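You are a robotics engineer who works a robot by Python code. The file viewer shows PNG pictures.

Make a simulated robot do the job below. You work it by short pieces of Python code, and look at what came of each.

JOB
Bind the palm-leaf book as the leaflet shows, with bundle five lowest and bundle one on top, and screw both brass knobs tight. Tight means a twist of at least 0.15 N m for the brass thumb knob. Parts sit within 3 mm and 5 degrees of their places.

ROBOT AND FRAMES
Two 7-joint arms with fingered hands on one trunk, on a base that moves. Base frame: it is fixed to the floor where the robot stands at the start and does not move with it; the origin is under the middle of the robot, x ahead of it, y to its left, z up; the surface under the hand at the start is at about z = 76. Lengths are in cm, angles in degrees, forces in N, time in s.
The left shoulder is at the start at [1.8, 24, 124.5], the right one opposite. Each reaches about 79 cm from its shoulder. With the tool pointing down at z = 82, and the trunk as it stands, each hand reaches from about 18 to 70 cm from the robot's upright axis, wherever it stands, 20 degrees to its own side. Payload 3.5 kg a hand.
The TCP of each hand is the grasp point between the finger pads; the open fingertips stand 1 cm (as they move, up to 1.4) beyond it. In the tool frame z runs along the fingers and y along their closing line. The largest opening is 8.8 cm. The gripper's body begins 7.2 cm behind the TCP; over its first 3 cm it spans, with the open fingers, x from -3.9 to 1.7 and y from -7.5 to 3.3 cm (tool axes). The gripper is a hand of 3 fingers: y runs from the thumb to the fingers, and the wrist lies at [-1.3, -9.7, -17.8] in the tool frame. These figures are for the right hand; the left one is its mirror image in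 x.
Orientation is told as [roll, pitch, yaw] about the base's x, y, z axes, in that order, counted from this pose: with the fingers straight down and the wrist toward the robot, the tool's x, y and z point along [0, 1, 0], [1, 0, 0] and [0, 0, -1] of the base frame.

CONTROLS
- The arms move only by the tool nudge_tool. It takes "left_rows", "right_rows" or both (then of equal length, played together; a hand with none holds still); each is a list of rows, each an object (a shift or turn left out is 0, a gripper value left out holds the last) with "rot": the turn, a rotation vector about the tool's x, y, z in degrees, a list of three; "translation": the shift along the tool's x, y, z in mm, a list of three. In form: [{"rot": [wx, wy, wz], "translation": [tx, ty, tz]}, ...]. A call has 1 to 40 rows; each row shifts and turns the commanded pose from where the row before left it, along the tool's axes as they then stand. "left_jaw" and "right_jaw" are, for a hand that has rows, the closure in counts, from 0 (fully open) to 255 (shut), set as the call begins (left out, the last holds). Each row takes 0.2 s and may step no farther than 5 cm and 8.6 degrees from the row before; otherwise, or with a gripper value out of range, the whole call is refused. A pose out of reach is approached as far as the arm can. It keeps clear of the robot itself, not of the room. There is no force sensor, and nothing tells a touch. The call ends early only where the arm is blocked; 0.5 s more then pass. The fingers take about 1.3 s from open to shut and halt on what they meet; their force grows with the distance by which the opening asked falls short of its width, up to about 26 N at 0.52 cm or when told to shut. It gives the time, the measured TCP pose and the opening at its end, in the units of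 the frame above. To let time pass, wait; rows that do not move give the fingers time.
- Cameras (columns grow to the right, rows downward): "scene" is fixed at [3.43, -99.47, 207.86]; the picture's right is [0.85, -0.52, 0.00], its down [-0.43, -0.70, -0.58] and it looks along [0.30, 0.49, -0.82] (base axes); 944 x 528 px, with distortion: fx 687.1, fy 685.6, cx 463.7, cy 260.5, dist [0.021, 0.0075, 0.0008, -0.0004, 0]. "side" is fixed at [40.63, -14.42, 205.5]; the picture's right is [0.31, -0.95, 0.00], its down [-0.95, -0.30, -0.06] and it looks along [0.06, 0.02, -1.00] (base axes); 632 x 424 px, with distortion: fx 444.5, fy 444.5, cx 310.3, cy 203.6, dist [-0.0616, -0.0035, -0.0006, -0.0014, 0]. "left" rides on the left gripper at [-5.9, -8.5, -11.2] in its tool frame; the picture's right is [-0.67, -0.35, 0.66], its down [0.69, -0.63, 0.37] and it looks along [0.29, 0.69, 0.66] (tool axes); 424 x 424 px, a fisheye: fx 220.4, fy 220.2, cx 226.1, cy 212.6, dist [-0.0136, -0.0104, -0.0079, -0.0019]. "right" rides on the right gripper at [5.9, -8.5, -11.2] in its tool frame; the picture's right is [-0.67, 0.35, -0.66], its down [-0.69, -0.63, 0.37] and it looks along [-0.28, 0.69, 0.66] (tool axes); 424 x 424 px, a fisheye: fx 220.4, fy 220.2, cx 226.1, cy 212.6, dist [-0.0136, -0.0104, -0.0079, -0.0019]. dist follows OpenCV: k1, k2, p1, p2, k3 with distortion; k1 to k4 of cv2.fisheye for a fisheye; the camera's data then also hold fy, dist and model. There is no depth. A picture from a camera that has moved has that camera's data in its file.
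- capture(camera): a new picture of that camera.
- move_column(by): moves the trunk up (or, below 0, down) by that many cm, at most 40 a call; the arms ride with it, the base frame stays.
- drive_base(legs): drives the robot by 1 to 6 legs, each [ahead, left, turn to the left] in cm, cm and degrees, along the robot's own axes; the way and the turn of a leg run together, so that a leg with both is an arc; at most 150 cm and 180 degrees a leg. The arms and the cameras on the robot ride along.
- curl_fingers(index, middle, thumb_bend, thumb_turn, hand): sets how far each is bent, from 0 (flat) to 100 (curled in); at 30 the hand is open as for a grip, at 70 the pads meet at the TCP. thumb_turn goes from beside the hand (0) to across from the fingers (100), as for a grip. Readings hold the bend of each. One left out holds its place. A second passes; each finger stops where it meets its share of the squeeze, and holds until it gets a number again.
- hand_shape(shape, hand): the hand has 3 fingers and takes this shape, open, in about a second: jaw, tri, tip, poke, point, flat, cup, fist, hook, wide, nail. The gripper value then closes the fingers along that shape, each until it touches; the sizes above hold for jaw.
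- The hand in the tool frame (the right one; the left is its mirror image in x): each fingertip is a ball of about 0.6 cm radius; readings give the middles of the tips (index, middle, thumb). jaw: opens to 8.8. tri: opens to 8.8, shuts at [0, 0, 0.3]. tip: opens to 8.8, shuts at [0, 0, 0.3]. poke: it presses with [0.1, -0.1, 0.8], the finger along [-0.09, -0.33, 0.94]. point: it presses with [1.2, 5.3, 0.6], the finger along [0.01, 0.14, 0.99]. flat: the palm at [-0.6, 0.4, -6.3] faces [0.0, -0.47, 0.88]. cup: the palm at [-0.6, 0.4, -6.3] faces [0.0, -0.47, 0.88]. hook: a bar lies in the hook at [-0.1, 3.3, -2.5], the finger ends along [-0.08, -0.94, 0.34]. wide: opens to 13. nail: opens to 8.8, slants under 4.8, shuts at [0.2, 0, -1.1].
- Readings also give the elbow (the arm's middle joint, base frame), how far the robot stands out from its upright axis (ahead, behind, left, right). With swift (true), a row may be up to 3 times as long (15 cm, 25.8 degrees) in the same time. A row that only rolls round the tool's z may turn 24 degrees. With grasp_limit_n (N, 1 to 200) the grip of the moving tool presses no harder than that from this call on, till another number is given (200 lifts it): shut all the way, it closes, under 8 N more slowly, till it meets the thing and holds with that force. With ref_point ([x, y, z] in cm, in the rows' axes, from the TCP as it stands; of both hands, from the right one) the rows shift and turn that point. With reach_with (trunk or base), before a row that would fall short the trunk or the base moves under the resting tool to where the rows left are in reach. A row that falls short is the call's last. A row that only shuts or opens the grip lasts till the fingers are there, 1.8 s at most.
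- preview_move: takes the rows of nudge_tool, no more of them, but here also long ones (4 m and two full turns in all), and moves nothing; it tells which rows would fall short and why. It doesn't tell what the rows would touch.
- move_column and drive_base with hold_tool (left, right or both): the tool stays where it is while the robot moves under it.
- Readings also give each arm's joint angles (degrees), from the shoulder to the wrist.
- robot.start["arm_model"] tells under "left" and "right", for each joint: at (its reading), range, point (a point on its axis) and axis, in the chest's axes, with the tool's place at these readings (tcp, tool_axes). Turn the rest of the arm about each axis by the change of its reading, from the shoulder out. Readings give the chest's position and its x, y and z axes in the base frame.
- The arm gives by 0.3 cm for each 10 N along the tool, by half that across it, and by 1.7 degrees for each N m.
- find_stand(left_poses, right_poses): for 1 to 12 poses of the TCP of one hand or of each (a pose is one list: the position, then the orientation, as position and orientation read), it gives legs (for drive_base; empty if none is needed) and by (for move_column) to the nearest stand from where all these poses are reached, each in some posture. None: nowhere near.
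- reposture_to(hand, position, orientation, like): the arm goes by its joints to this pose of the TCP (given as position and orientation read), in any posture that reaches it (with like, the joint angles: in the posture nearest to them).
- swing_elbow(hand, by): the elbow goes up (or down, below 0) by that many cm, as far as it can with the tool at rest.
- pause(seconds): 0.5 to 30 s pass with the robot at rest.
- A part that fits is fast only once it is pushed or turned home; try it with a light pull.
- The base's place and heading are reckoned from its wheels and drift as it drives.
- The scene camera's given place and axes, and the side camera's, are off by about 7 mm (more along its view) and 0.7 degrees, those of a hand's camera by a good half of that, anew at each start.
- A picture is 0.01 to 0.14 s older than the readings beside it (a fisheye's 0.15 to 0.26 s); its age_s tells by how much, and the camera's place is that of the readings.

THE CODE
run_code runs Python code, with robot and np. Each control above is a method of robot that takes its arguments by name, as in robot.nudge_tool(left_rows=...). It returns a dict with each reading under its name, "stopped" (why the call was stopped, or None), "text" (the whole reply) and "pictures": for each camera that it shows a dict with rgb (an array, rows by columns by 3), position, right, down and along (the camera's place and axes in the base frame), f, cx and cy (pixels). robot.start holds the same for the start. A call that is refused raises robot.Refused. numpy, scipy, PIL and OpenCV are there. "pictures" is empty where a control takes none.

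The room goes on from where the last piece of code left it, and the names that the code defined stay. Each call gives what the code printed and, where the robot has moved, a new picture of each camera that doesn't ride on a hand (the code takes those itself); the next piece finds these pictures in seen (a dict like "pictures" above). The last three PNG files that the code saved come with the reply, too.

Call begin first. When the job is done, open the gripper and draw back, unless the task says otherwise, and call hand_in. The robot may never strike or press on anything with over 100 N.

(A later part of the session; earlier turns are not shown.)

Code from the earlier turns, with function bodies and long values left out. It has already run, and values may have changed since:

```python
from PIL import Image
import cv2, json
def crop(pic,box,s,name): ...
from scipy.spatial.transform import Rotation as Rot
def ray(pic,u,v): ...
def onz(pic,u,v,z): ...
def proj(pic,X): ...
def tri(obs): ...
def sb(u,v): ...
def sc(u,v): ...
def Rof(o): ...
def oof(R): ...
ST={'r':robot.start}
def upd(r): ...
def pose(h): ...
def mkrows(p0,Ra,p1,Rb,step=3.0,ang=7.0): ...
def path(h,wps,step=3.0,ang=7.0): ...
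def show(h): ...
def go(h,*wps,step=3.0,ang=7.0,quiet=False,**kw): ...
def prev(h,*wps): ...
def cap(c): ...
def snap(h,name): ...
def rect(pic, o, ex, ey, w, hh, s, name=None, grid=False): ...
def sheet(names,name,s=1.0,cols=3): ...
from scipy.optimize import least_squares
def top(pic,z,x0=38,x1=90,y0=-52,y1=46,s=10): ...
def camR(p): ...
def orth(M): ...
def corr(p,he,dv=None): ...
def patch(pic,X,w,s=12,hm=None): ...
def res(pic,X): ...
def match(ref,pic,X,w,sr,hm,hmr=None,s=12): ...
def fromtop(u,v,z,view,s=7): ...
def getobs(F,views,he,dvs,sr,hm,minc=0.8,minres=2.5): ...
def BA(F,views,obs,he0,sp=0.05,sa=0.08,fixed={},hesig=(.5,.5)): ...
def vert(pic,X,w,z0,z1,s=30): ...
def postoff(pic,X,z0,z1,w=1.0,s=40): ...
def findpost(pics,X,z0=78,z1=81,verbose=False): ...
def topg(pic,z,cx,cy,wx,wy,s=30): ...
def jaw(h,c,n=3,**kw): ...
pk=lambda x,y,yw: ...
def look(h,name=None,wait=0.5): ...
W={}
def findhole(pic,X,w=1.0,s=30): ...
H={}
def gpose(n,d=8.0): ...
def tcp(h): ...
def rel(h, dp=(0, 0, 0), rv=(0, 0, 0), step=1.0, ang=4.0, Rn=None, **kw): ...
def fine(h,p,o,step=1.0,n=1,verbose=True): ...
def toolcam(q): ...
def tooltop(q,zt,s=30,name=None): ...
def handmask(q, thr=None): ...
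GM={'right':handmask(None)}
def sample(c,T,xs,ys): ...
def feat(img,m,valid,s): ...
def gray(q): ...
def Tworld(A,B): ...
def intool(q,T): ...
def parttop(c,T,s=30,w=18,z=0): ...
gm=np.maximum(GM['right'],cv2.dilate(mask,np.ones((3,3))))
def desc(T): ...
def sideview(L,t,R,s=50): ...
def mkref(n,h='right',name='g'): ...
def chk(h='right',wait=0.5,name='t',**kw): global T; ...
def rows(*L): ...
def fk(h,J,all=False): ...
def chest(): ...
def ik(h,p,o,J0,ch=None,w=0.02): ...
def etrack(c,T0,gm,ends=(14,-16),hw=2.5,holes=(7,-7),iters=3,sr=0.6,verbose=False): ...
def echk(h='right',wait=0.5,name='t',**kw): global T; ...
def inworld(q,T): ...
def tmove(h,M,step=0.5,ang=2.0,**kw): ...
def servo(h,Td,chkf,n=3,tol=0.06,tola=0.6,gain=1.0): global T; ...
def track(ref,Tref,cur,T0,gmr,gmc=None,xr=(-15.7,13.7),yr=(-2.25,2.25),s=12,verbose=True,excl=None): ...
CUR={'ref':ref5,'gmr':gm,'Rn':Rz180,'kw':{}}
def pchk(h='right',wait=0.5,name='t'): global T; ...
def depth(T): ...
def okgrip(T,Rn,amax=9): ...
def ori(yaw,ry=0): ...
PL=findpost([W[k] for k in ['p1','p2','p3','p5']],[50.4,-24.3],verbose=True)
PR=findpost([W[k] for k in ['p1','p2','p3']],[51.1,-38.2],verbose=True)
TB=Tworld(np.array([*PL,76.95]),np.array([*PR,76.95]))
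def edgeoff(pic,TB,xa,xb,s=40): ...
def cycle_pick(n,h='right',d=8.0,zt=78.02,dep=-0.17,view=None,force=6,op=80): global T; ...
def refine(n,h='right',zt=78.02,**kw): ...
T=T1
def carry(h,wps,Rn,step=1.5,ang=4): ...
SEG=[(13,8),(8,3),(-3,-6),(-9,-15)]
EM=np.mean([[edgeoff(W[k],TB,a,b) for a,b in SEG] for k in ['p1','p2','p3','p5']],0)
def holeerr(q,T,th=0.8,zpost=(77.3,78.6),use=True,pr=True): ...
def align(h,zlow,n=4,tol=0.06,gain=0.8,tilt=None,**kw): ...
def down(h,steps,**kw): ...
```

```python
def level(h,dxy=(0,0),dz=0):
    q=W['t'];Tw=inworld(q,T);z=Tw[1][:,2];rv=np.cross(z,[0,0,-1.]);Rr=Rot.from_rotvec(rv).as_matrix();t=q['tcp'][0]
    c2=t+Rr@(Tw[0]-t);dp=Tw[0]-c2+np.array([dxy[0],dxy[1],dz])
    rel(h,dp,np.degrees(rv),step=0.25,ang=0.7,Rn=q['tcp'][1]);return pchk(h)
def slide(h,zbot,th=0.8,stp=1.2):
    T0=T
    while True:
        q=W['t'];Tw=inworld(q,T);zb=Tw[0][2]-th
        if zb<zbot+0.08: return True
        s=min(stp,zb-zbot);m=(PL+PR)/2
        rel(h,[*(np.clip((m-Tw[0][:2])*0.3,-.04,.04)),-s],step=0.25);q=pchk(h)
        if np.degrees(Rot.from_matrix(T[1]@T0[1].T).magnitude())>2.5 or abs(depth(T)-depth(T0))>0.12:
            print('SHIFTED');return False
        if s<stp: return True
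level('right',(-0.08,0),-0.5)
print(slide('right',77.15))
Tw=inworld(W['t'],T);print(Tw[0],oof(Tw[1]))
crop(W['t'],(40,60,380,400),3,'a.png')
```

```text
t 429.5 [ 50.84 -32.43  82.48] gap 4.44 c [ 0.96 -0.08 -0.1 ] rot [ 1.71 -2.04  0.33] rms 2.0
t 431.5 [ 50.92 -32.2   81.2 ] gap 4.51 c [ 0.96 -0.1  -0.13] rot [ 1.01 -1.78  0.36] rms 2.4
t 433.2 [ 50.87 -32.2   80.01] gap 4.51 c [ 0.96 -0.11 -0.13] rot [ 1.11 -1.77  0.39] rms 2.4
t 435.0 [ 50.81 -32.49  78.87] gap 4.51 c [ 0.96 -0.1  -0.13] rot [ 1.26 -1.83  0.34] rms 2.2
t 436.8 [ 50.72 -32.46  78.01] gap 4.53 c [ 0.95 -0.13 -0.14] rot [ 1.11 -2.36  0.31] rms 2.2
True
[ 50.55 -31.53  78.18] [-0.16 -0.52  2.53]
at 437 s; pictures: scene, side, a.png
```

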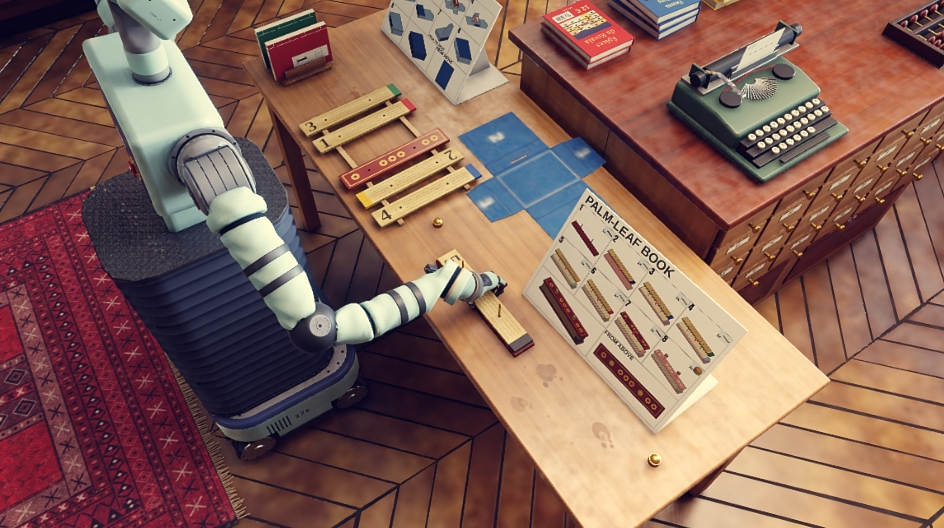

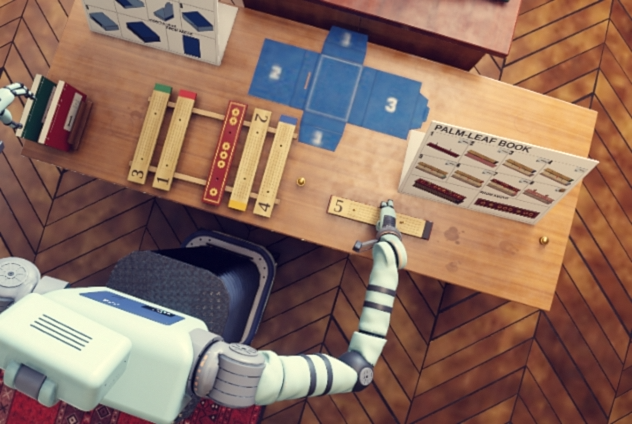

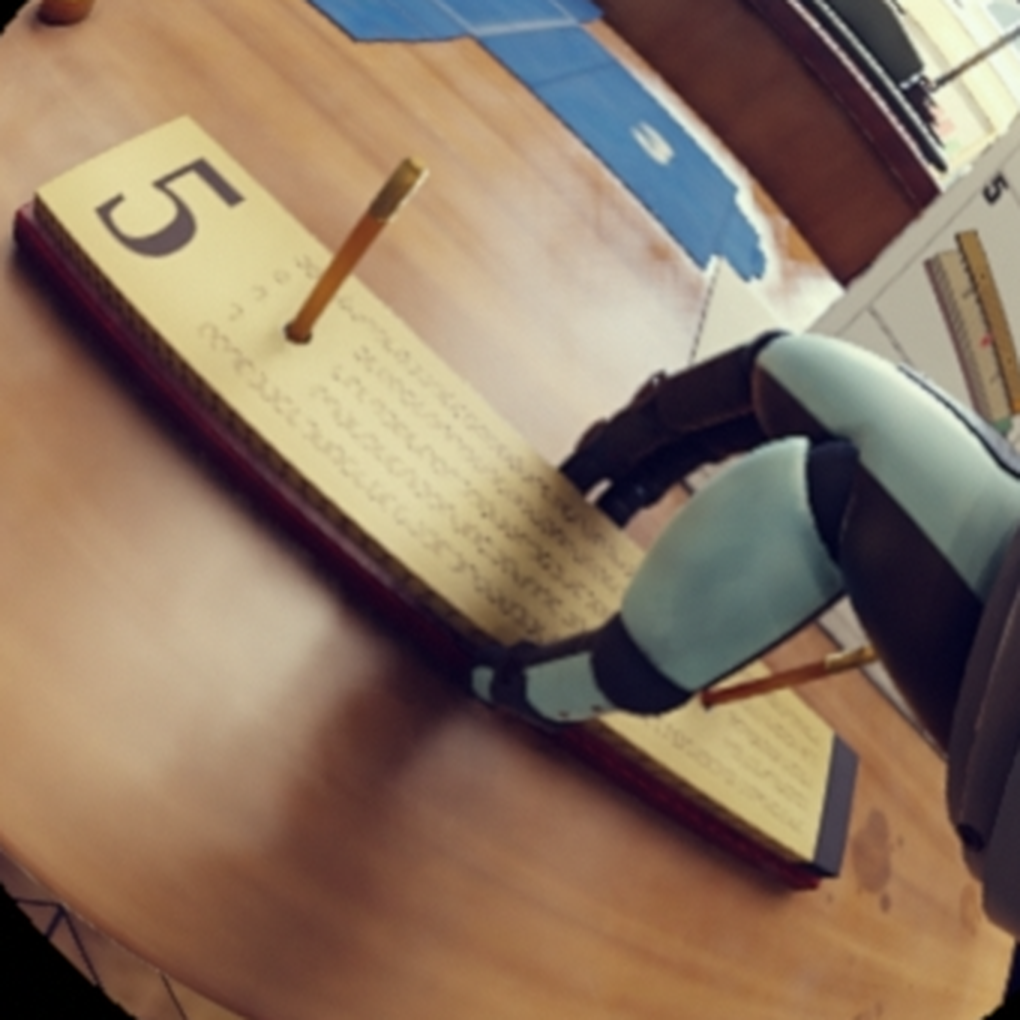

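```python
jaw('right',70,n=4);q=pchk();Tw=inworld(q,T);print(Tw[0],oof(Tw[1]))
rel('right',[0,0,9],step=2)
def survey(ztop,h='right',views=None):
    global PL,PR,TB,EM
    m=(PL+PR)/2
    vs=views or {'p3':([m[0]-0.7,m[1]-7.6,89],[0,0,0]),'p2':([m[0]+.3,m[1]+4.4,89],[0,0,40]),'p1':([m[0]+1.3,m[1]+15.4,88],[0,0,20])}
    for k,w in vs.items():
        go(h,w,quiet=True);look(h,k)
    ks=list(vs);z0=ztop+0.5;z1=max(81.4,z0+0.7)
    PL=findpost([W[k] for k in ks],PL,z0,z1,verbose=True);PR=findpost([W[k] for k in ks],PR,z0,z1,verbose=True)
    print('spacing',np.linalg.norm(PL-PR),'yaw',np.degrees(np.arctan2((PR-PL)[0],-(PR-PL)[1])))
    TB=Tworld(np.array([*PL,76.95]),np.array([*PR,76.95]))
    E=np.array([[edgeoff(W[k],TB,a,b) for a,b in SEG] for k in ks]);print(E);EM=E.mean(0)
    Image.fromarray(np.vstack([np.hstack([vert(W[k],[*X,80],2,75,85,40) for k in ks]) for X in (PL,PR)])).save('b.png')
survey(77.8)
Image.fromarray(np.vstack([parttop(W[k],(TB[0]+[0,0,0.85],TB[1])) for k in ['p1','p2','p3']])).save('a.png')
```

```text
jaw 70 gap 6.29 [[0.47, 3.75, 0.29], [-0.97, 3.77, 0.36], [-0.01, -3.88, 0.2]] [41.0, 40.0, 42.0, 99.0]
t 439.1 [ 50.82 -32.33  77.67] gap 6.29 c [ 0.93 -0.14 -0.25] rot [ 1.89 -2.25  0.62] rms 2.1
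[ 50.63 -31.43  77.95] [0.14 0.44 2.3 ]
[ 50.21 -24.41] res [-0.  0. -0.] w [np.float64(0.425), np.float64(0.425), np.float64(0.425)]
[ 50.86 -38.33] res [-0.01  0.01 -0.01] w [np.float64(0.425), np.float64(0.45), np.float64(0.4)]
spacing 13.930854278490626 yaw 2.652827865433469
[[-2.26 -2.26 -2.27 -2.28]
 [-2.27 -2.27 -2.26 -2.27]
 [-2.26 -2.27 -2.29 -2.3 ]]
at 446 s; pictures: scene, side, b.png, a.png
```

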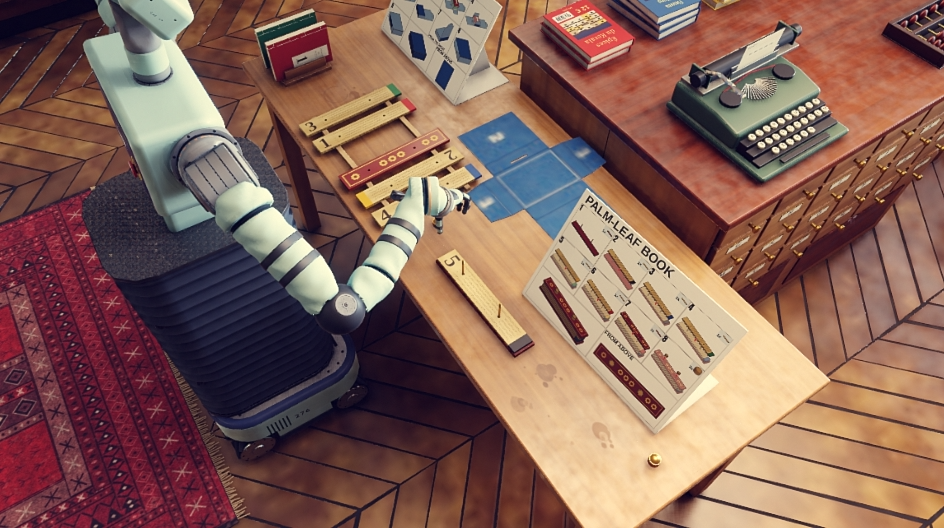

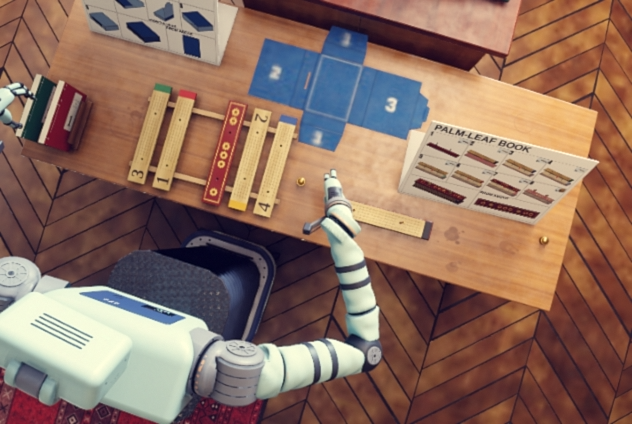

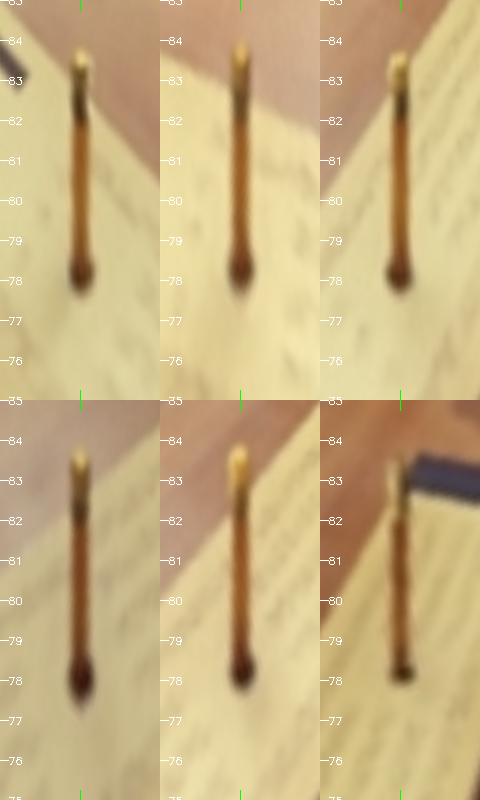

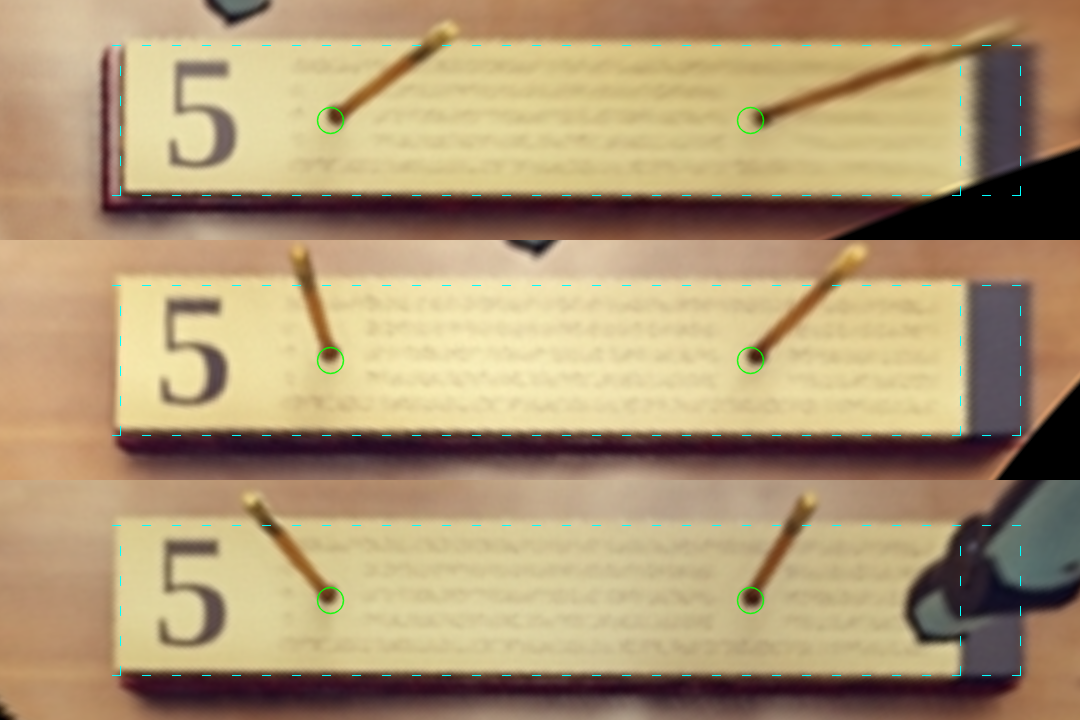

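```python
def track4(ref,Tref,cur,T0,gmr,gmc,xr=(-15.7,13.7),yr=(-2.25,2.25),s=12,excl=None,sz=None,syaw=None):
    xs,ys=np.meshgrid(np.arange(xr[0],xr[1],1/s),np.arange(yr[0],yr[1],1/s))
    mr=sample(ref,Tref,xs,ys);m0=sample(cur,T0,xs,ys)
    valid=(cv2.remap(gmr,mr[...,0],mr[...,1],cv2.INTER_NEAREST,borderValue=255)==0)&(cv2.remap(gmc,m0[...,0],m0[...,1],cv2.INTER_NEAREST,borderValue=255)==0)
    if excl is not None: valid&=~excl(xs,ys)
    A=feat(gray(ref),mr,valid,s);G=gray(cur)
    def TT(x): return (T0[0]+x[:3],Rot.from_rotvec([0,0,np.radians(x[3])]).as_matrix()@T0[1])
    B=feat(G,m0,valid,s);g=np.clip(B[valid].std()/A[valid].std(),0.4,2.5)
    def f(x): return (feat(G,sample(cur,TT(x),xs,ys),valid,s)/g-A)[valid]/0.03
    def jac(x): return np.stack([(f(x+d)-f(x-d))/(2*d.sum()) for d in np.diag([.02,.02,.02,.1])],1)
    sol=least_squares(f,np.zeros(4),jac=jac,loss='soft_l1',max_nfev=30,x_scale=[.1,.1,.1,.5])
    return TT(sol.x),sol.x,float(np.sqrt(np.mean(sol.fun**2))/(A[valid].std()/0.03))
def inframe(q,Tk,Tn):
    # the camera q moved so that the part at Tk lies at Tn
    Rm=Tn[1]@Tk[1].T;c=dict(q);c['position']=Tn[0]+Rm@(q['position']-Tk[0])
    for k in ('right','down','along'):c[k]=Rm@q[k]
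    return c
STK={}
def tie(tmpl,ztop,h='right',ks=('p1','p2','p3','p5'),gmr=None,kR=None):
    global PL,PR
    gmr=gm if gmr is None else gmr
    T0=Tworld(np.array([*PL,ztop]),np.array([*PR,ztop]));Cs={}
    for k in ks:
        Tk,x,e=track4(*tmpl,W[k],T0,gmr,GM[h]);Tk,x2,e=track4(*tmpl,W[k],Tk,gmr,GM[h]);print(k,x+x2,'%.2f'%e);Cs[k]=inframe(W[k],Tk,T0)
    z0=ztop+0.6;z1=max(81.4,z0+0.6)
    kL,kR=(ks,ks[:-1]) if h=='right' else (ks[:-1],ks)
    pl=findpost([Cs[k] for k in kL],PL,z0,z1,verbose=True);pr=findpost([Cs[k] for k in kR],PR,z0,z1,verbose=True)
    a=T0[1].T@(np.array([*pl,ztop])-T0[0]);b=T0[1].T@(np.array([*pr,ztop])-T0[0]);print('posts in top part',a,b)
    STK.update(tmpl=(Cs[ks[-1]],T0),T0=T0,a=a,b=b,z=ztop,h=h)
    return Cs
TPL={'5':CUR['ref']}
m=(PL+PR)/2;go('right',([m[0]+0.05,m[1]-0.95,84.8],[0,0,2.6]));look('right','p5')
Cs=tie(TPL['5'],77.9)
Image.fromarray(np.vstack([parttop(Cs[k],STK['T0']) for k in Cs])).save('a.png')
```

```text
right t 447.7 [50.68, -32.17, 84.69] [0.3, -0.2, 2.6] gap 6.29 J [3.6, 63.8, -5.3, 96.6, 73.6, -57.8, 24.0] elb [12.25, -36.43, 105.48]
p1 [ 0.05 -0.14  0.08 -0.29] 0.68
p2 [ 0.07  0.01  0.13 -0.41] 0.40
p3 [ 0.05  0.07  0.05 -0.43] 0.47
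p5 [ 0.14  0.02  0.06 -0.4 ] 0.38
[ 50.22 -24.38] res [-0. -0. -0.  0.] w [np.float64(0.4), np.float64(0.425), np.float64(0.4), np.float64(0.425)]
[ 50.95 -38.44] res [-0.    0.01 -0.01] w [np.float64(0.425), np.float64(0.4), np.float64(0.4)]
posts in top part [6.99 0.01 0.  ] [-7.09  0.09  0.  ]
at 448 s; pictures: scene, side, a.png
```

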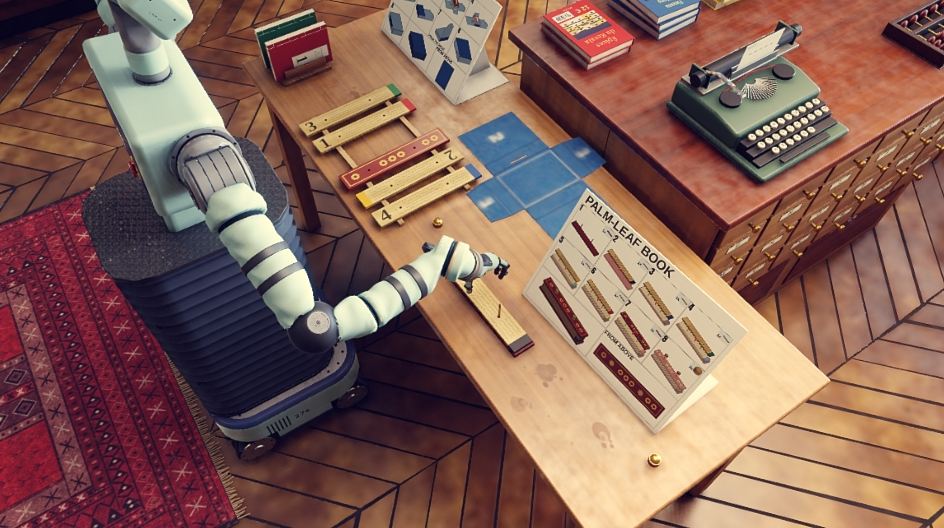

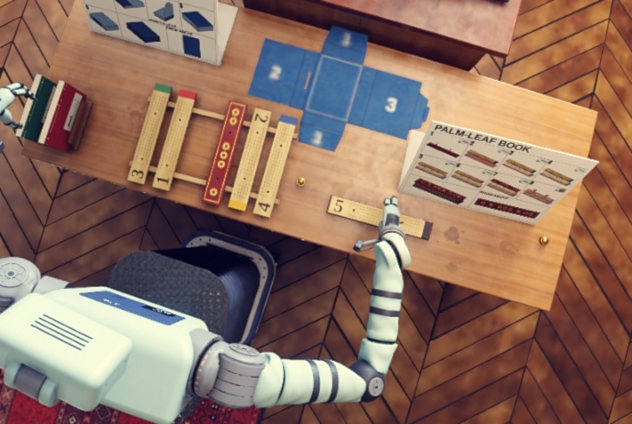

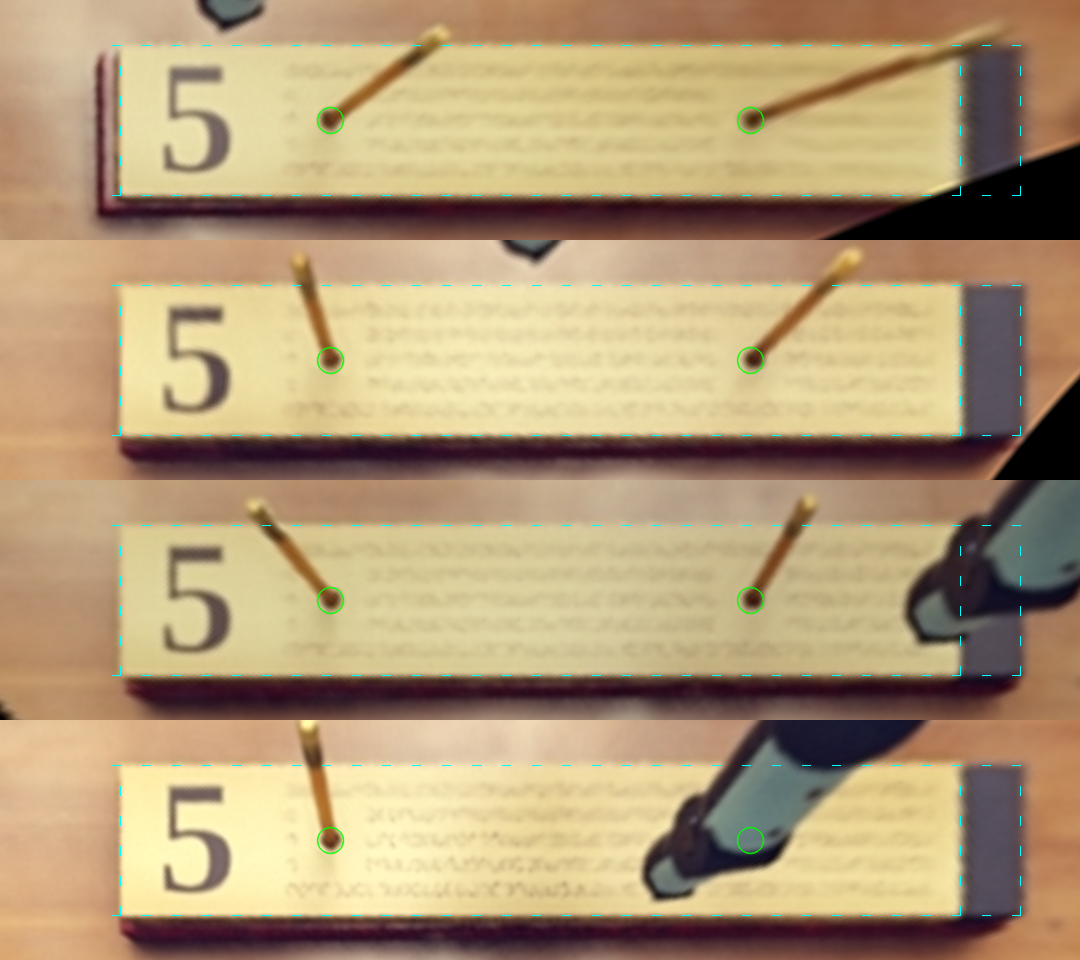

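```python
def heldmask(q,T,h,th=0.8,hw=2.5,ends=(14,-16)):
    c=toolcam(q);m=GM[h].copy();xs=np.linspace(ends[0]+.15,ends[1]-.15,40)
    for a,b in zip(xs[:-1],xs[1:]):
        Pt=np.array([[x,y,z] for x in (a,b) for y in (-hw-.12,hw+.12) for z in (0,th+.08)])
        cv2.fillConvexPoly(m,cv2.convexHull(np.round(proj(c,T[0]+Pt@T[1].T)).astype(np.int32)),255)
    return m
PART=dict(th=0.8,hw=2.5,ends=(14,-16))
def holeerr(q,T,pr=True,**kw):
    h=STK['h'];th=PART['th']
    Tw=inworld(q,T);hl=Tw[0]+7*Tw[1][:,0]+th*Tw[1][:,2];hr=Tw[0]-7*Tw[1][:,0]+th*Tw[1][:,2]
    mk=heldmask(q,T,h,**PART);T0=STK.get('Tlast',STK['T0'])
    Tk,x,e=track4(*STK['tmpl'],q,T0,GM[h],mk,xr=(-15.7,14.3),yr=(-2.8,1.5))
    Tk,x2,e=track4(*STK['tmpl'],q,Tk,GM[h],mk,xr=(-15.7,14.3),yr=(-2.8,1.5))
    d=Tk[0]-STK['T0'][0]
    pl=Tk[0]+Tk[1]@STK['a'];prr=Tk[0]+Tk[1]@STK['b'];m=(pl+prr)/2;u=(pl-prr)/np.linalg.norm(pl-prr)
    eL=(hl-m-7*u)[:2];eR=(hr-m+7*u)[:2];hl[2]-=d[2];hr[2]-=d[2]
    if pr: print('   eL',eL,'eR',eR,'z',round(hl[2],2),round(hr[2],2),'stack d',d,'dyaw %.2f e %.2f'%(oof(Tk[1])[2]-oof(STK['T0'][1])[2],e))
    return eL,eR,hl,hr,Tw
def grab(n,h='right',d=7.95,zt=78.02,dep=-0.17,force=6,view=None):
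    global T
    c,yw=cycle_pick(n,h,d=d,zt=zt,view=view)
    look(h,'r'+n);ref,T1=refine(n,h,zt);desc(T1);TPL[n]=(ref,T1)
    CUR.update(ref=(ref,T1),gmr=GM[h],Rn=np.eye(3));T=T1
    servo(h,(np.array([d-7,-0.05,dep]),np.eye(3)),pchk,n=3,gain=0.7,tol=0.1)
    assert abs(T[0][2]-dep)<0.1
    jaw(h,255,n=7,grasp_limit_n=force);pchk(h)
    rel(h,[0,0,1.5],step=0.4);pchk(h)
    return c,yw
jaw('right',80,n=1)
go('right',([51,-28,88],[0,0,5]),([52,-10,88],[0,0,30]))
H['4']=(np.array([47.8,0.9,78.02]),np.array([61.8,1.7,78.02]))
c,yw=grab('4',d=8.1,view=([55,-3,87],[0,0,45]))
```

```text
jaw 80 gap 6.05 [[0.5, 3.58, 0.31], [-1.01, 3.76, 0.25], [0.05, -3.62, 0.37]] [42.0, 42.0, 43.0, 99.0]
right t 451.7 [51.91, -10.04, 87.89] [-0.1, 0.1, 29.7] gap 6.13 J [22.8, 54.7, -23.9, 113.5, 71.7, -74.1, 31.8] elb [20.56, -32.45, 102.63]
right t 452.9 [54.94, -2.96, 86.9] [0.2, 0.2, 45.4] gap 6.13 J [33.8, 45.4, -31.3, 102.8, 77.7, -74.8, 16.6] elb [25.85, -27.96, 101.51]
holes [47.83  0.84 78.02] [61.84  1.42 78.02] 14.018438863821657 moved [ 0.03 -0.06  0.  ]
right t 455.7 [55.87, 0.99, 79.86] [-0.2, 0.1, 92.4] gap 6.13 J [44.4, 32.4, -37.4, 70.3, 107.0, -85.5, -44.3] elb [31.48, -21.12, 101.03]
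fine [55.86  1.28 79.31] [ 0.28  0.01 92.48] err [-0.08  0.11 -0.01] read [56.01, 1.32, 79.25] [0.2, 0.0, 92.4]
track d [ 0.06  0.05 -0.09  0.2   0.15 -0.03] rms 0.6279042363166809 sig 4.43791
centre [ 1.13 -0.04  1.24] rot [ 0.18 -0.11  0.04] holes [ 8.13 -0.04  1.25] [-5.87 -0.04  1.23]
t 458.2 [55.98  1.21 77.8 ] gap 6.13 c [ 1.15 -0.01 -0.16] rot [ 0.15 -0.13  0.03] rms 0.4
jaw 255 gap 4.5 [[0.53, 2.75, 0.24], [-1.07, 2.82, 0.23], [-0.03, -3.08, 0.14]] [50.0, 50.0, 50.0, 100.0]
t 461.1 [55.98  1.21 77.79] gap 4.5 c [ 1.12 -0.12 -0.22] rot [ 0.33 -0.14  0.41] rms 0.4
t 462.7 [55.95  1.13 79.32] gap 4.51 c [ 1.07 -0.17 -0.15] rot [-0.14 -1.96 -0.8 ] rms 0.5
at 463 s; pictures: scene, side
```

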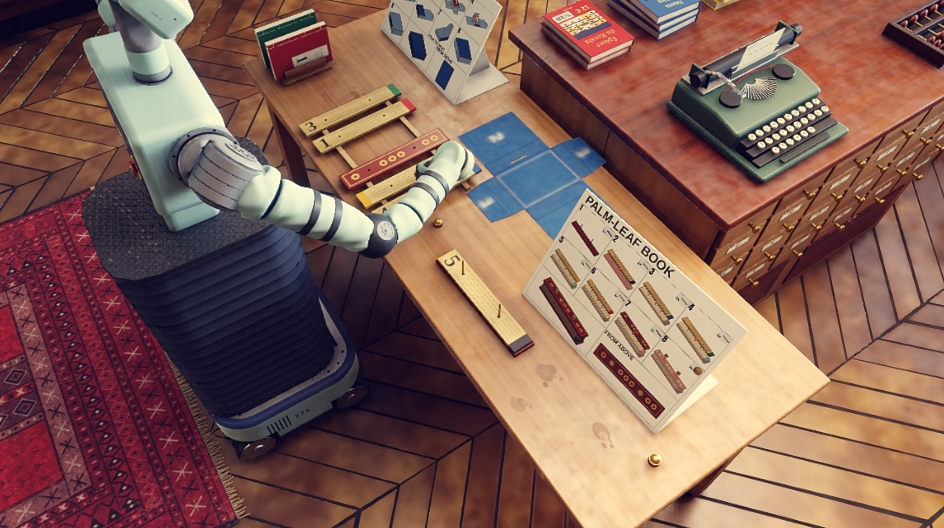

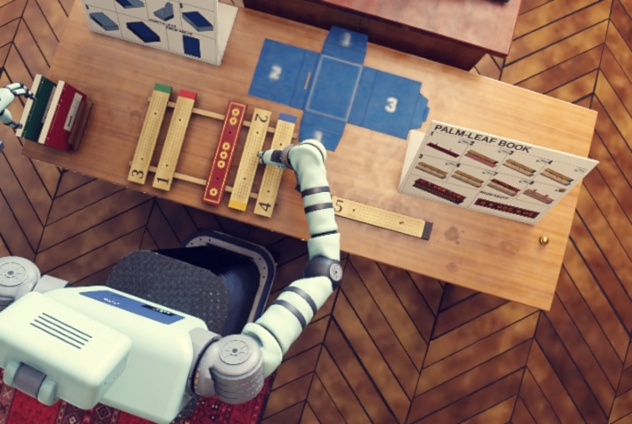

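```python
m=(PL+PR)/2
ok=carry('right',[([55.5,0.5,82],[0,0,90]),([53,-4,83.5],[0,0,50]),([52,-8,85.5],[0,0,20]),([51,-20,86],[0,0,5]),([m[0]+0.15,m[1]-1.05,85.4],[0,0,2.8])],np.eye(3))
if ok: print(align('right',83.95,tilt=2.0))
crop(W['t'],(0,0,424,424),2.3,'a.png')
```

```text
t 464.1 [55.48  0.39 82.18] gap 4.52 c [ 1.09 -0.15 -0.17] rot [ 0.21 -1.84 -0.43] rms 0.4
t 467.1 [52.94 -4.14 83.58] gap 4.52 c [ 1.08 -0.15 -0.17] rot [-0.19 -1.1   0.29] rms 1.1
t 469.7 [51.87 -7.86 85.57] gap 4.52 c [ 1.09 -0.15 -0.17] rot [-0.05 -1.2   0.36] rms 1.6
t 472.3 [ 50.91 -20.19  86.2 ] gap 4.48 c [ 1.07 -0.13 -0.15] rot [ 0.52 -1.1  -1.37] rms 1.8
t 475.6 [ 50.82 -32.25  85.27] gap 4.48 c [ 1.13 -0.14 -0.15] rot [0.58 0.11 0.15] rms 2.0
right t 475.6 [50.9, -32.24, 85.3] [0.2, 0.1, 2.8] gap 4.48 J [4.3, 64.4, -5.2, 97.2, 74.2, -59.3, 25.1] elb [12.69, -36.08, 105.96]
   eL [0.09 0.35] eR [0.12 0.35] z 84.72 84.65 stack d [-0.07 -0.06 -0.07] dyaw -0.51 e 0.31
t 477.1 [ 50.85 -32.58  84.78] gap 4.48 c [ 1.13 -0.14 -0.15] rot [0.58 0.1  0.14] rms 1.9
   eL [-0.1  -0.04] eR [-0.1  -0.02] z 83.79 84.36 stack d [ 0.17 -0.04  0.01] dyaw -0.44 e 0.32
t 478.3 [ 50.73 -32.57  85.  ] gap 4.51 c [ 1.15 -0.15 -0.18] rot [ 0.33 -0.25  0.52] rms 1.9
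   eL [ 0.05 -0.03] eR [-0.04 -0.02] z 84.02 84.65 stack d [-0.06 -0.03 -0.  ] dyaw -0.46 e 0.33
True
at 478 s; pictures: scene, side, a.png
```

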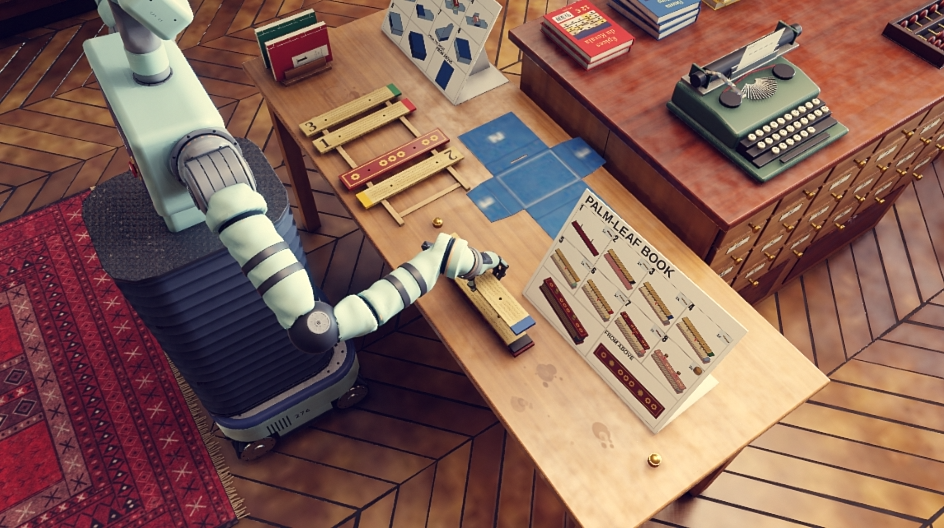

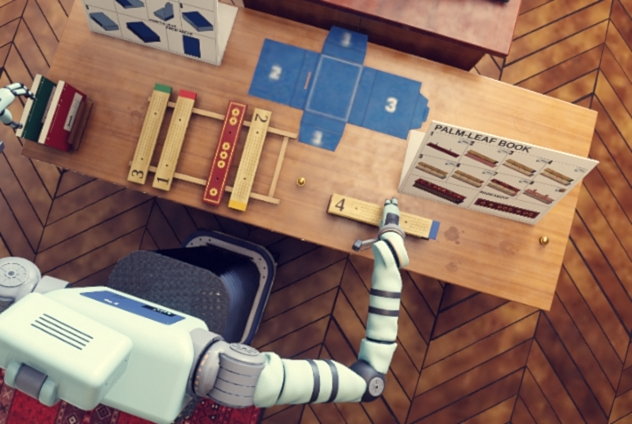

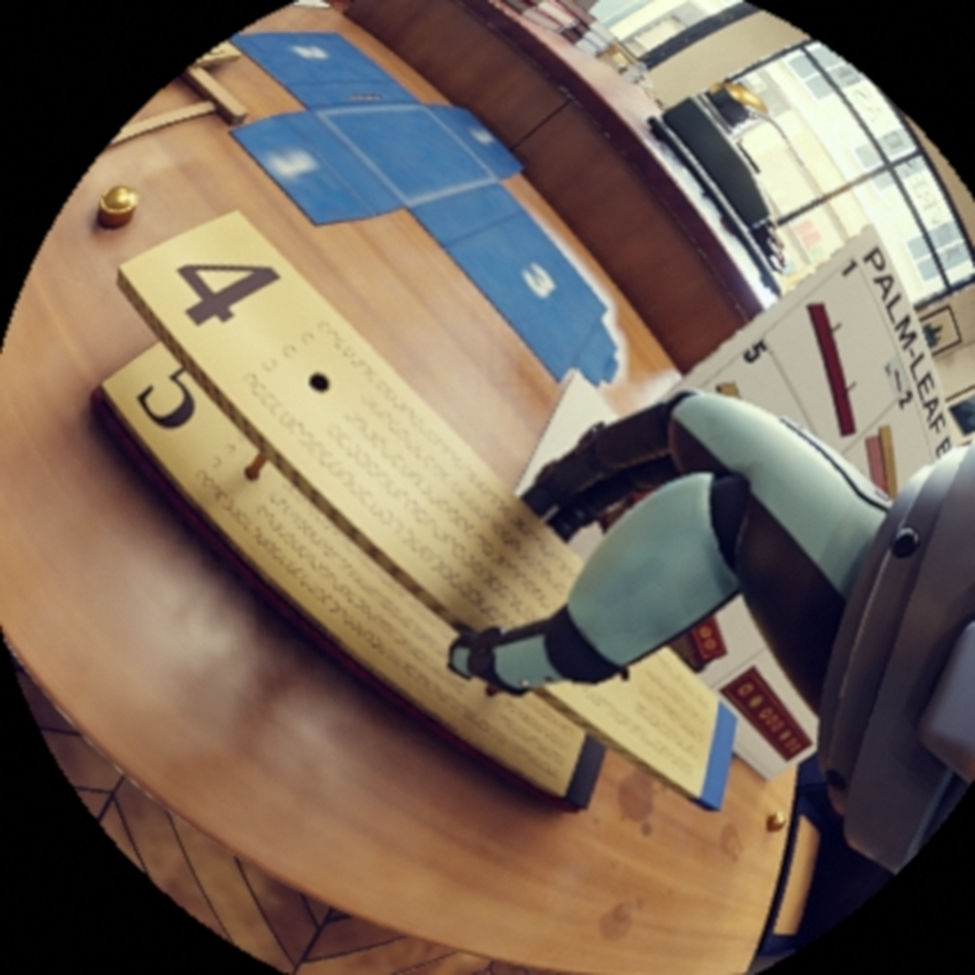

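```python
ok=down('right',[0.4,0.4,0.4,0.4,0.4])
crop(W['t'],(40,60,380,400),3,'a.png')
```

```text
t 479.5 [ 50.73 -32.57  84.55] gap 4.51 c [ 1.15 -0.15 -0.18] rot [ 0.35 -0.19  0.56] rms 1.9
   eL [ 0.01 -0.  ] eR [-0.08  0.01] z 83.58 84.21 stack d [-0.02 -0.04 -0.01] dyaw -0.61 e 0.36
t 480.9 [ 50.75 -32.61  84.19] gap 4.51 c [ 1.15 -0.15 -0.18] rot [ 0.35 -0.19  0.56] rms 1.9
   eL [-0.01 -0.01] eR [-0.08  0.  ] z 83.23 83.85 stack d [ 0.   -0.08 -0.02] dyaw -0.53 e 0.39
t 482.0 [ 50.8  -32.54  83.9 ] gap 4.51 c [ 1.15 -0.15 -0.18] rot [ 0.37 -0.19  0.54] rms 2.0
   eL [ 0.01 -0.03] eR [-0.04 -0.02] z 82.79 83.43 stack d [0.03 0.01 0.11] dyaw -0.59 e 0.47
t 483.3 [ 50.72 -32.64  83.5 ] gap 4.46 c [ 1.13 -0.13 -0.17] rot [ 0.67 -1.32  0.63] rms 2.0
   eL [ 0.08 -0.11] eR [ 0.02 -0.09] z 82.32 83.21 stack d [-0.1  -0.06  0.06] dyaw -0.73 e 0.51
t 484.6 [ 50.68 -32.51  83.21] gap 4.46 c [ 1.14 -0.12 -0.13] rot [ 0.99 -2.72  0.74] rms 1.9
   eL [0.05 0.02] eR [-0.06  0.07] z 81.75 82.99 stack d [-0.07 -0.08  0.12] dyaw -0.69 e 0.50
SHIFTED
at 485 s; pictures: scene, side, a.png
```

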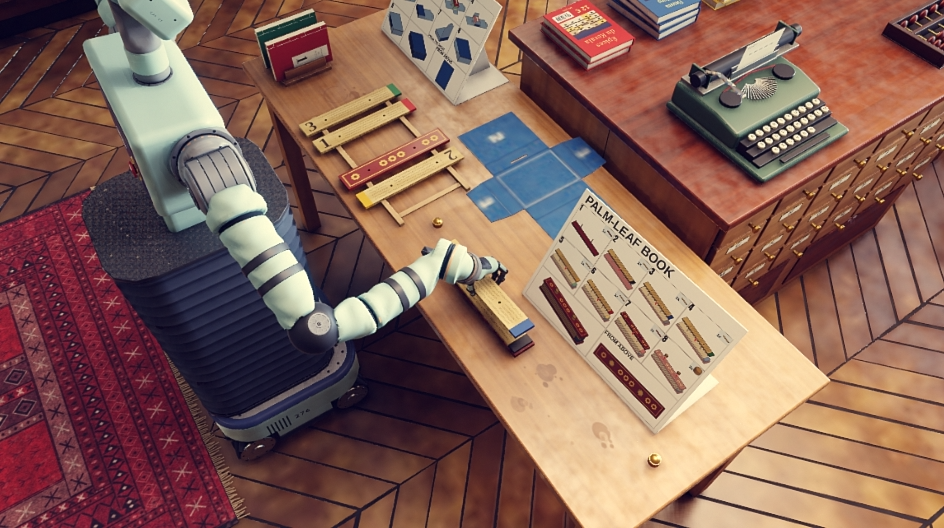

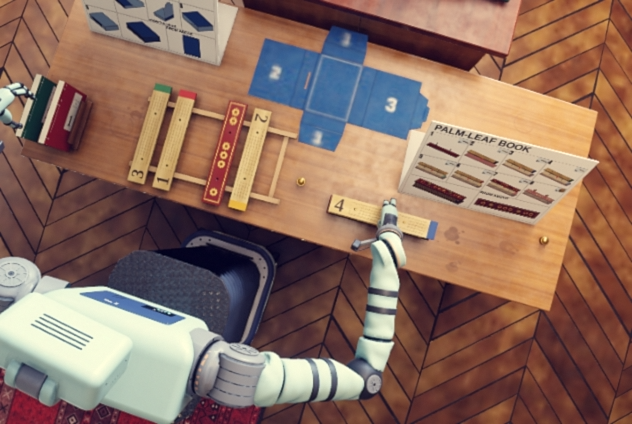

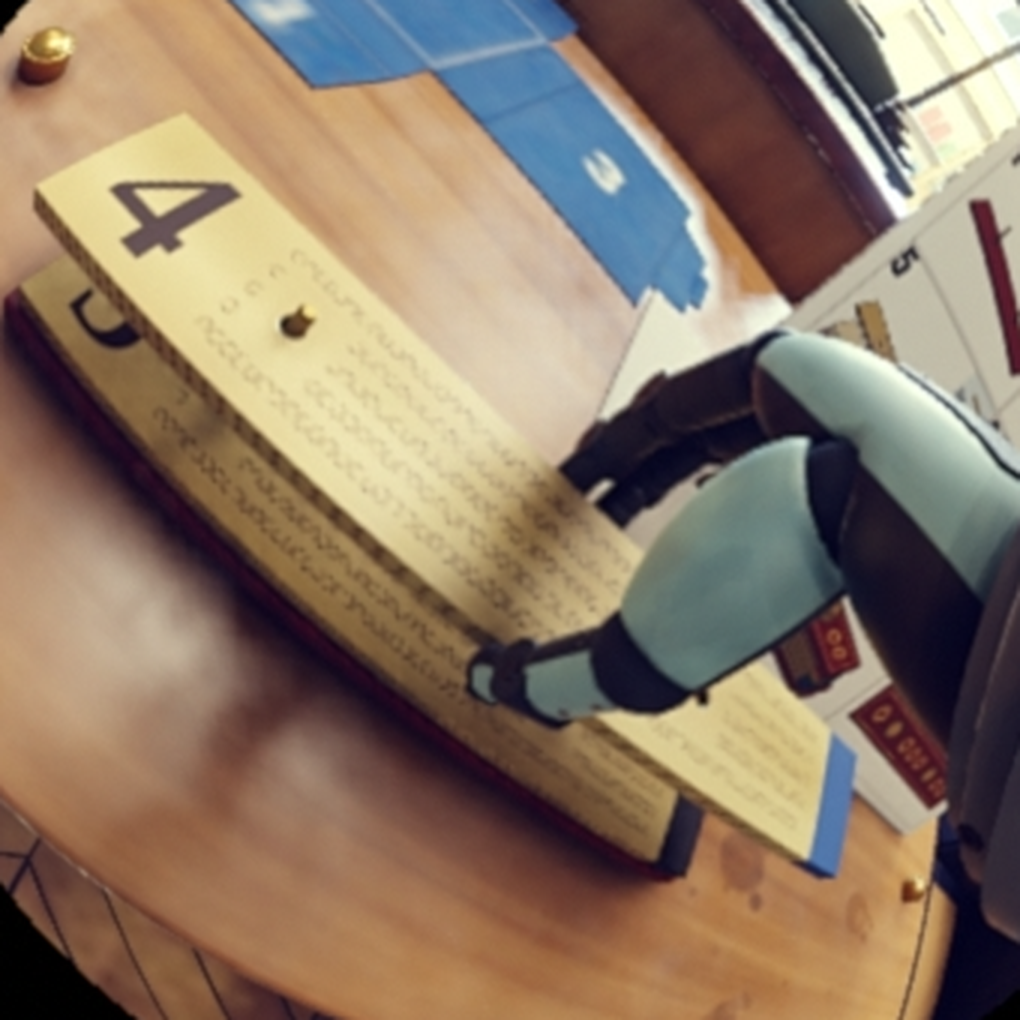

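```python
def pivot(h,P,rv,dp=(0,0,0),step=0.15,ang=0.5):
    q=W['t'];t=q['tcp'][0];Rr=Rot.from_rotvec(np.radians(rv)).as_matrix()
    rel(h,P+Rr@(t-P)-t+np.array(dp),rv,step=step,ang=ang,Rn=q['tcp'][1]);return pchk(h)
eL,eR,hl,hr,Tw=holeerr(W['t'],T,pr=False)
for i in range(2):
    q=pivot('right',hl,[1.8,0.08,0]);eL,eR,hl,hr,Tw=holeerr(q,T)
crop(W['t'],(40,60,380,400),3,'a.png')
```

```text
t 486.2 [ 50.84 -32.69  82.73] gap 4.46 c [ 1.12 -0.13 -0.12] rot [ 0.37 -1.41 -0.6 ] rms 2.0
   eL [-0.04 -0.12] eR [ 0.24 -0.1 ] z 81.82 82.35 stack d [-0.03 -0.09 -0.06] dyaw -0.91 e 0.63
t 487.9 [ 50.81 -32.67  82.52] gap 4.47 c [ 1.15 -0.13 -0.14] rot [ 0.75 -1.95  0.58] rms 2.0
   eL [ 0.12 -0.03] eR [ 0.15 -0.02] z 81.81 82.01 stack d [-0.1  -0.1  -0.03] dyaw -1.06 e 0.64
at 488 s; pictures: scene, side, a.png
```

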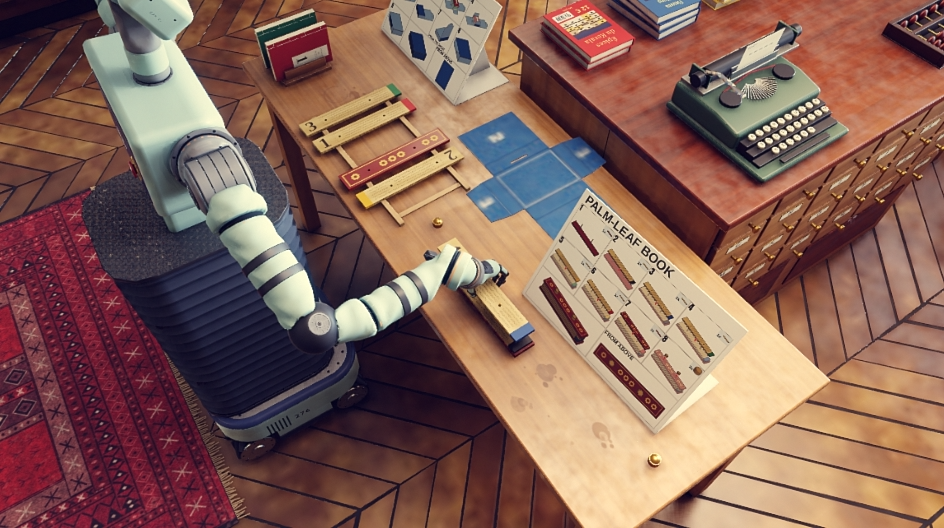

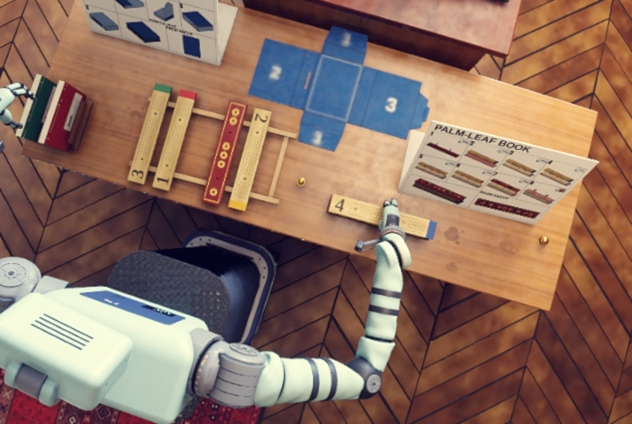

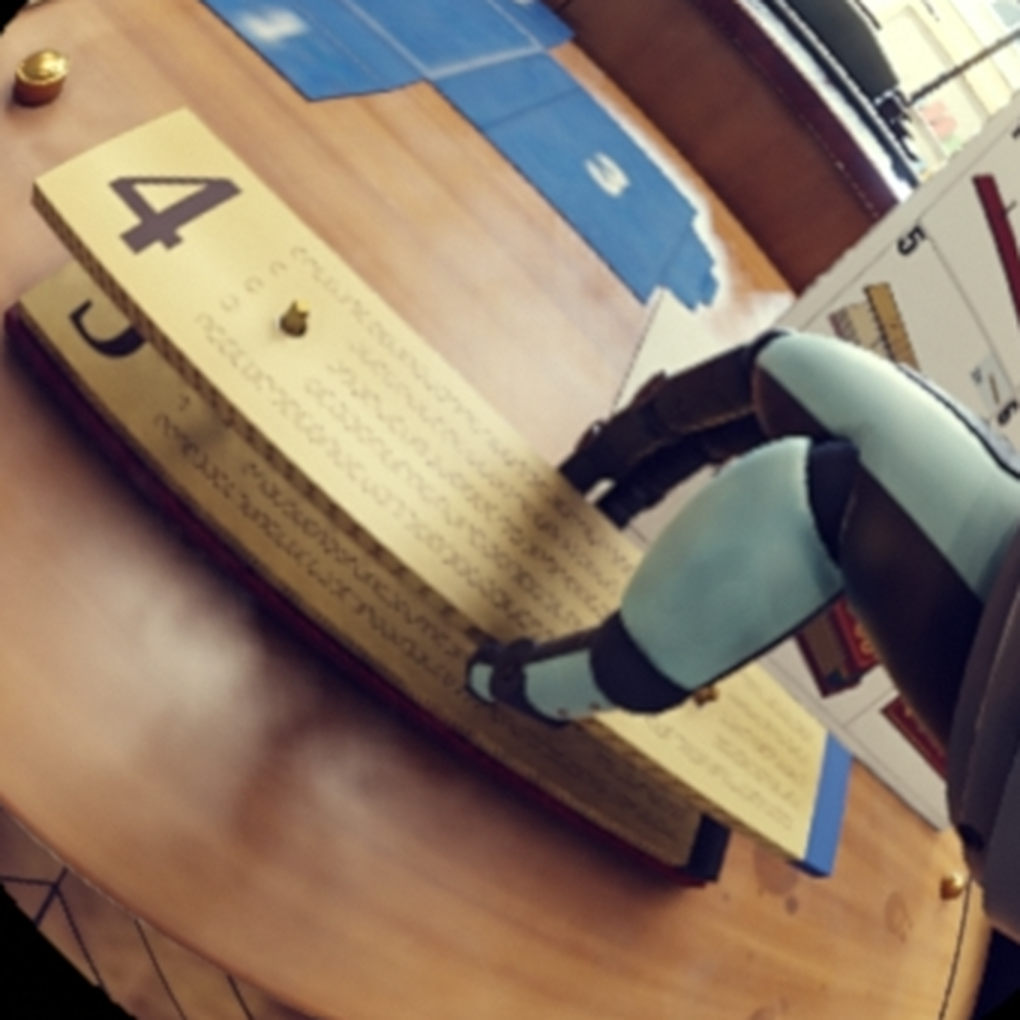

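```python
level('right',(-0.05,0.05),-0.4)
ok=slide('right',78.1);print(ok)
Tw=inworld(W['t'],T);print(Tw[0],oof(Tw[1]))
if ok:
    jaw('right',70,n=4);q=pchk();Tw=inworld(q,T);print(Tw[0],oof(Tw[1]))
crop(W['t'],(40,60,380,400),3,'a.png')
```

```text
t 489.2 [ 50.75 -32.61  82.16] gap 4.49 c [ 1.14 -0.12 -0.11] rot [ 0.57 -1.2   0.81] rms 2.1
t 490.9 [ 50.67 -32.46  80.94] gap 4.51 c [ 1.11 -0.13 -0.16] rot [ 0.82 -0.44 -0.08] rms 2.4
t 492.7 [ 50.68 -32.66  79.74] gap 4.47 c [ 1.15 -0.12 -0.12] rot [ 1.02 -2.72  0.13] rms 2.3
t 494.5 [ 50.74 -32.55  78.65] gap 4.47 c [ 1.16 -0.11 -0.11] rot [ 1.05 -1.89  0.89] rms 2.3
True
[ 50.57 -31.41  78.8 ] [-0.06  0.52  1.88]
jaw 70 gap 6.49 [[0.45, 3.82, 0.42], [-0.95, 3.75, 0.47], [0.0, -3.85, 0.29]] [41.0, 41.0, 41.0, 99.0]
t 496.7 [ 50.74 -32.56  78.65] gap 6.49 c [ 1.15 -0.13 -0.11] rot [ 1.08 -1.88  0.96] rms 2.2
[ 50.55 -31.42  78.8 ] [-0.04  0.53  1.78]
at 497 s; pictures: scene, side, a.png
```

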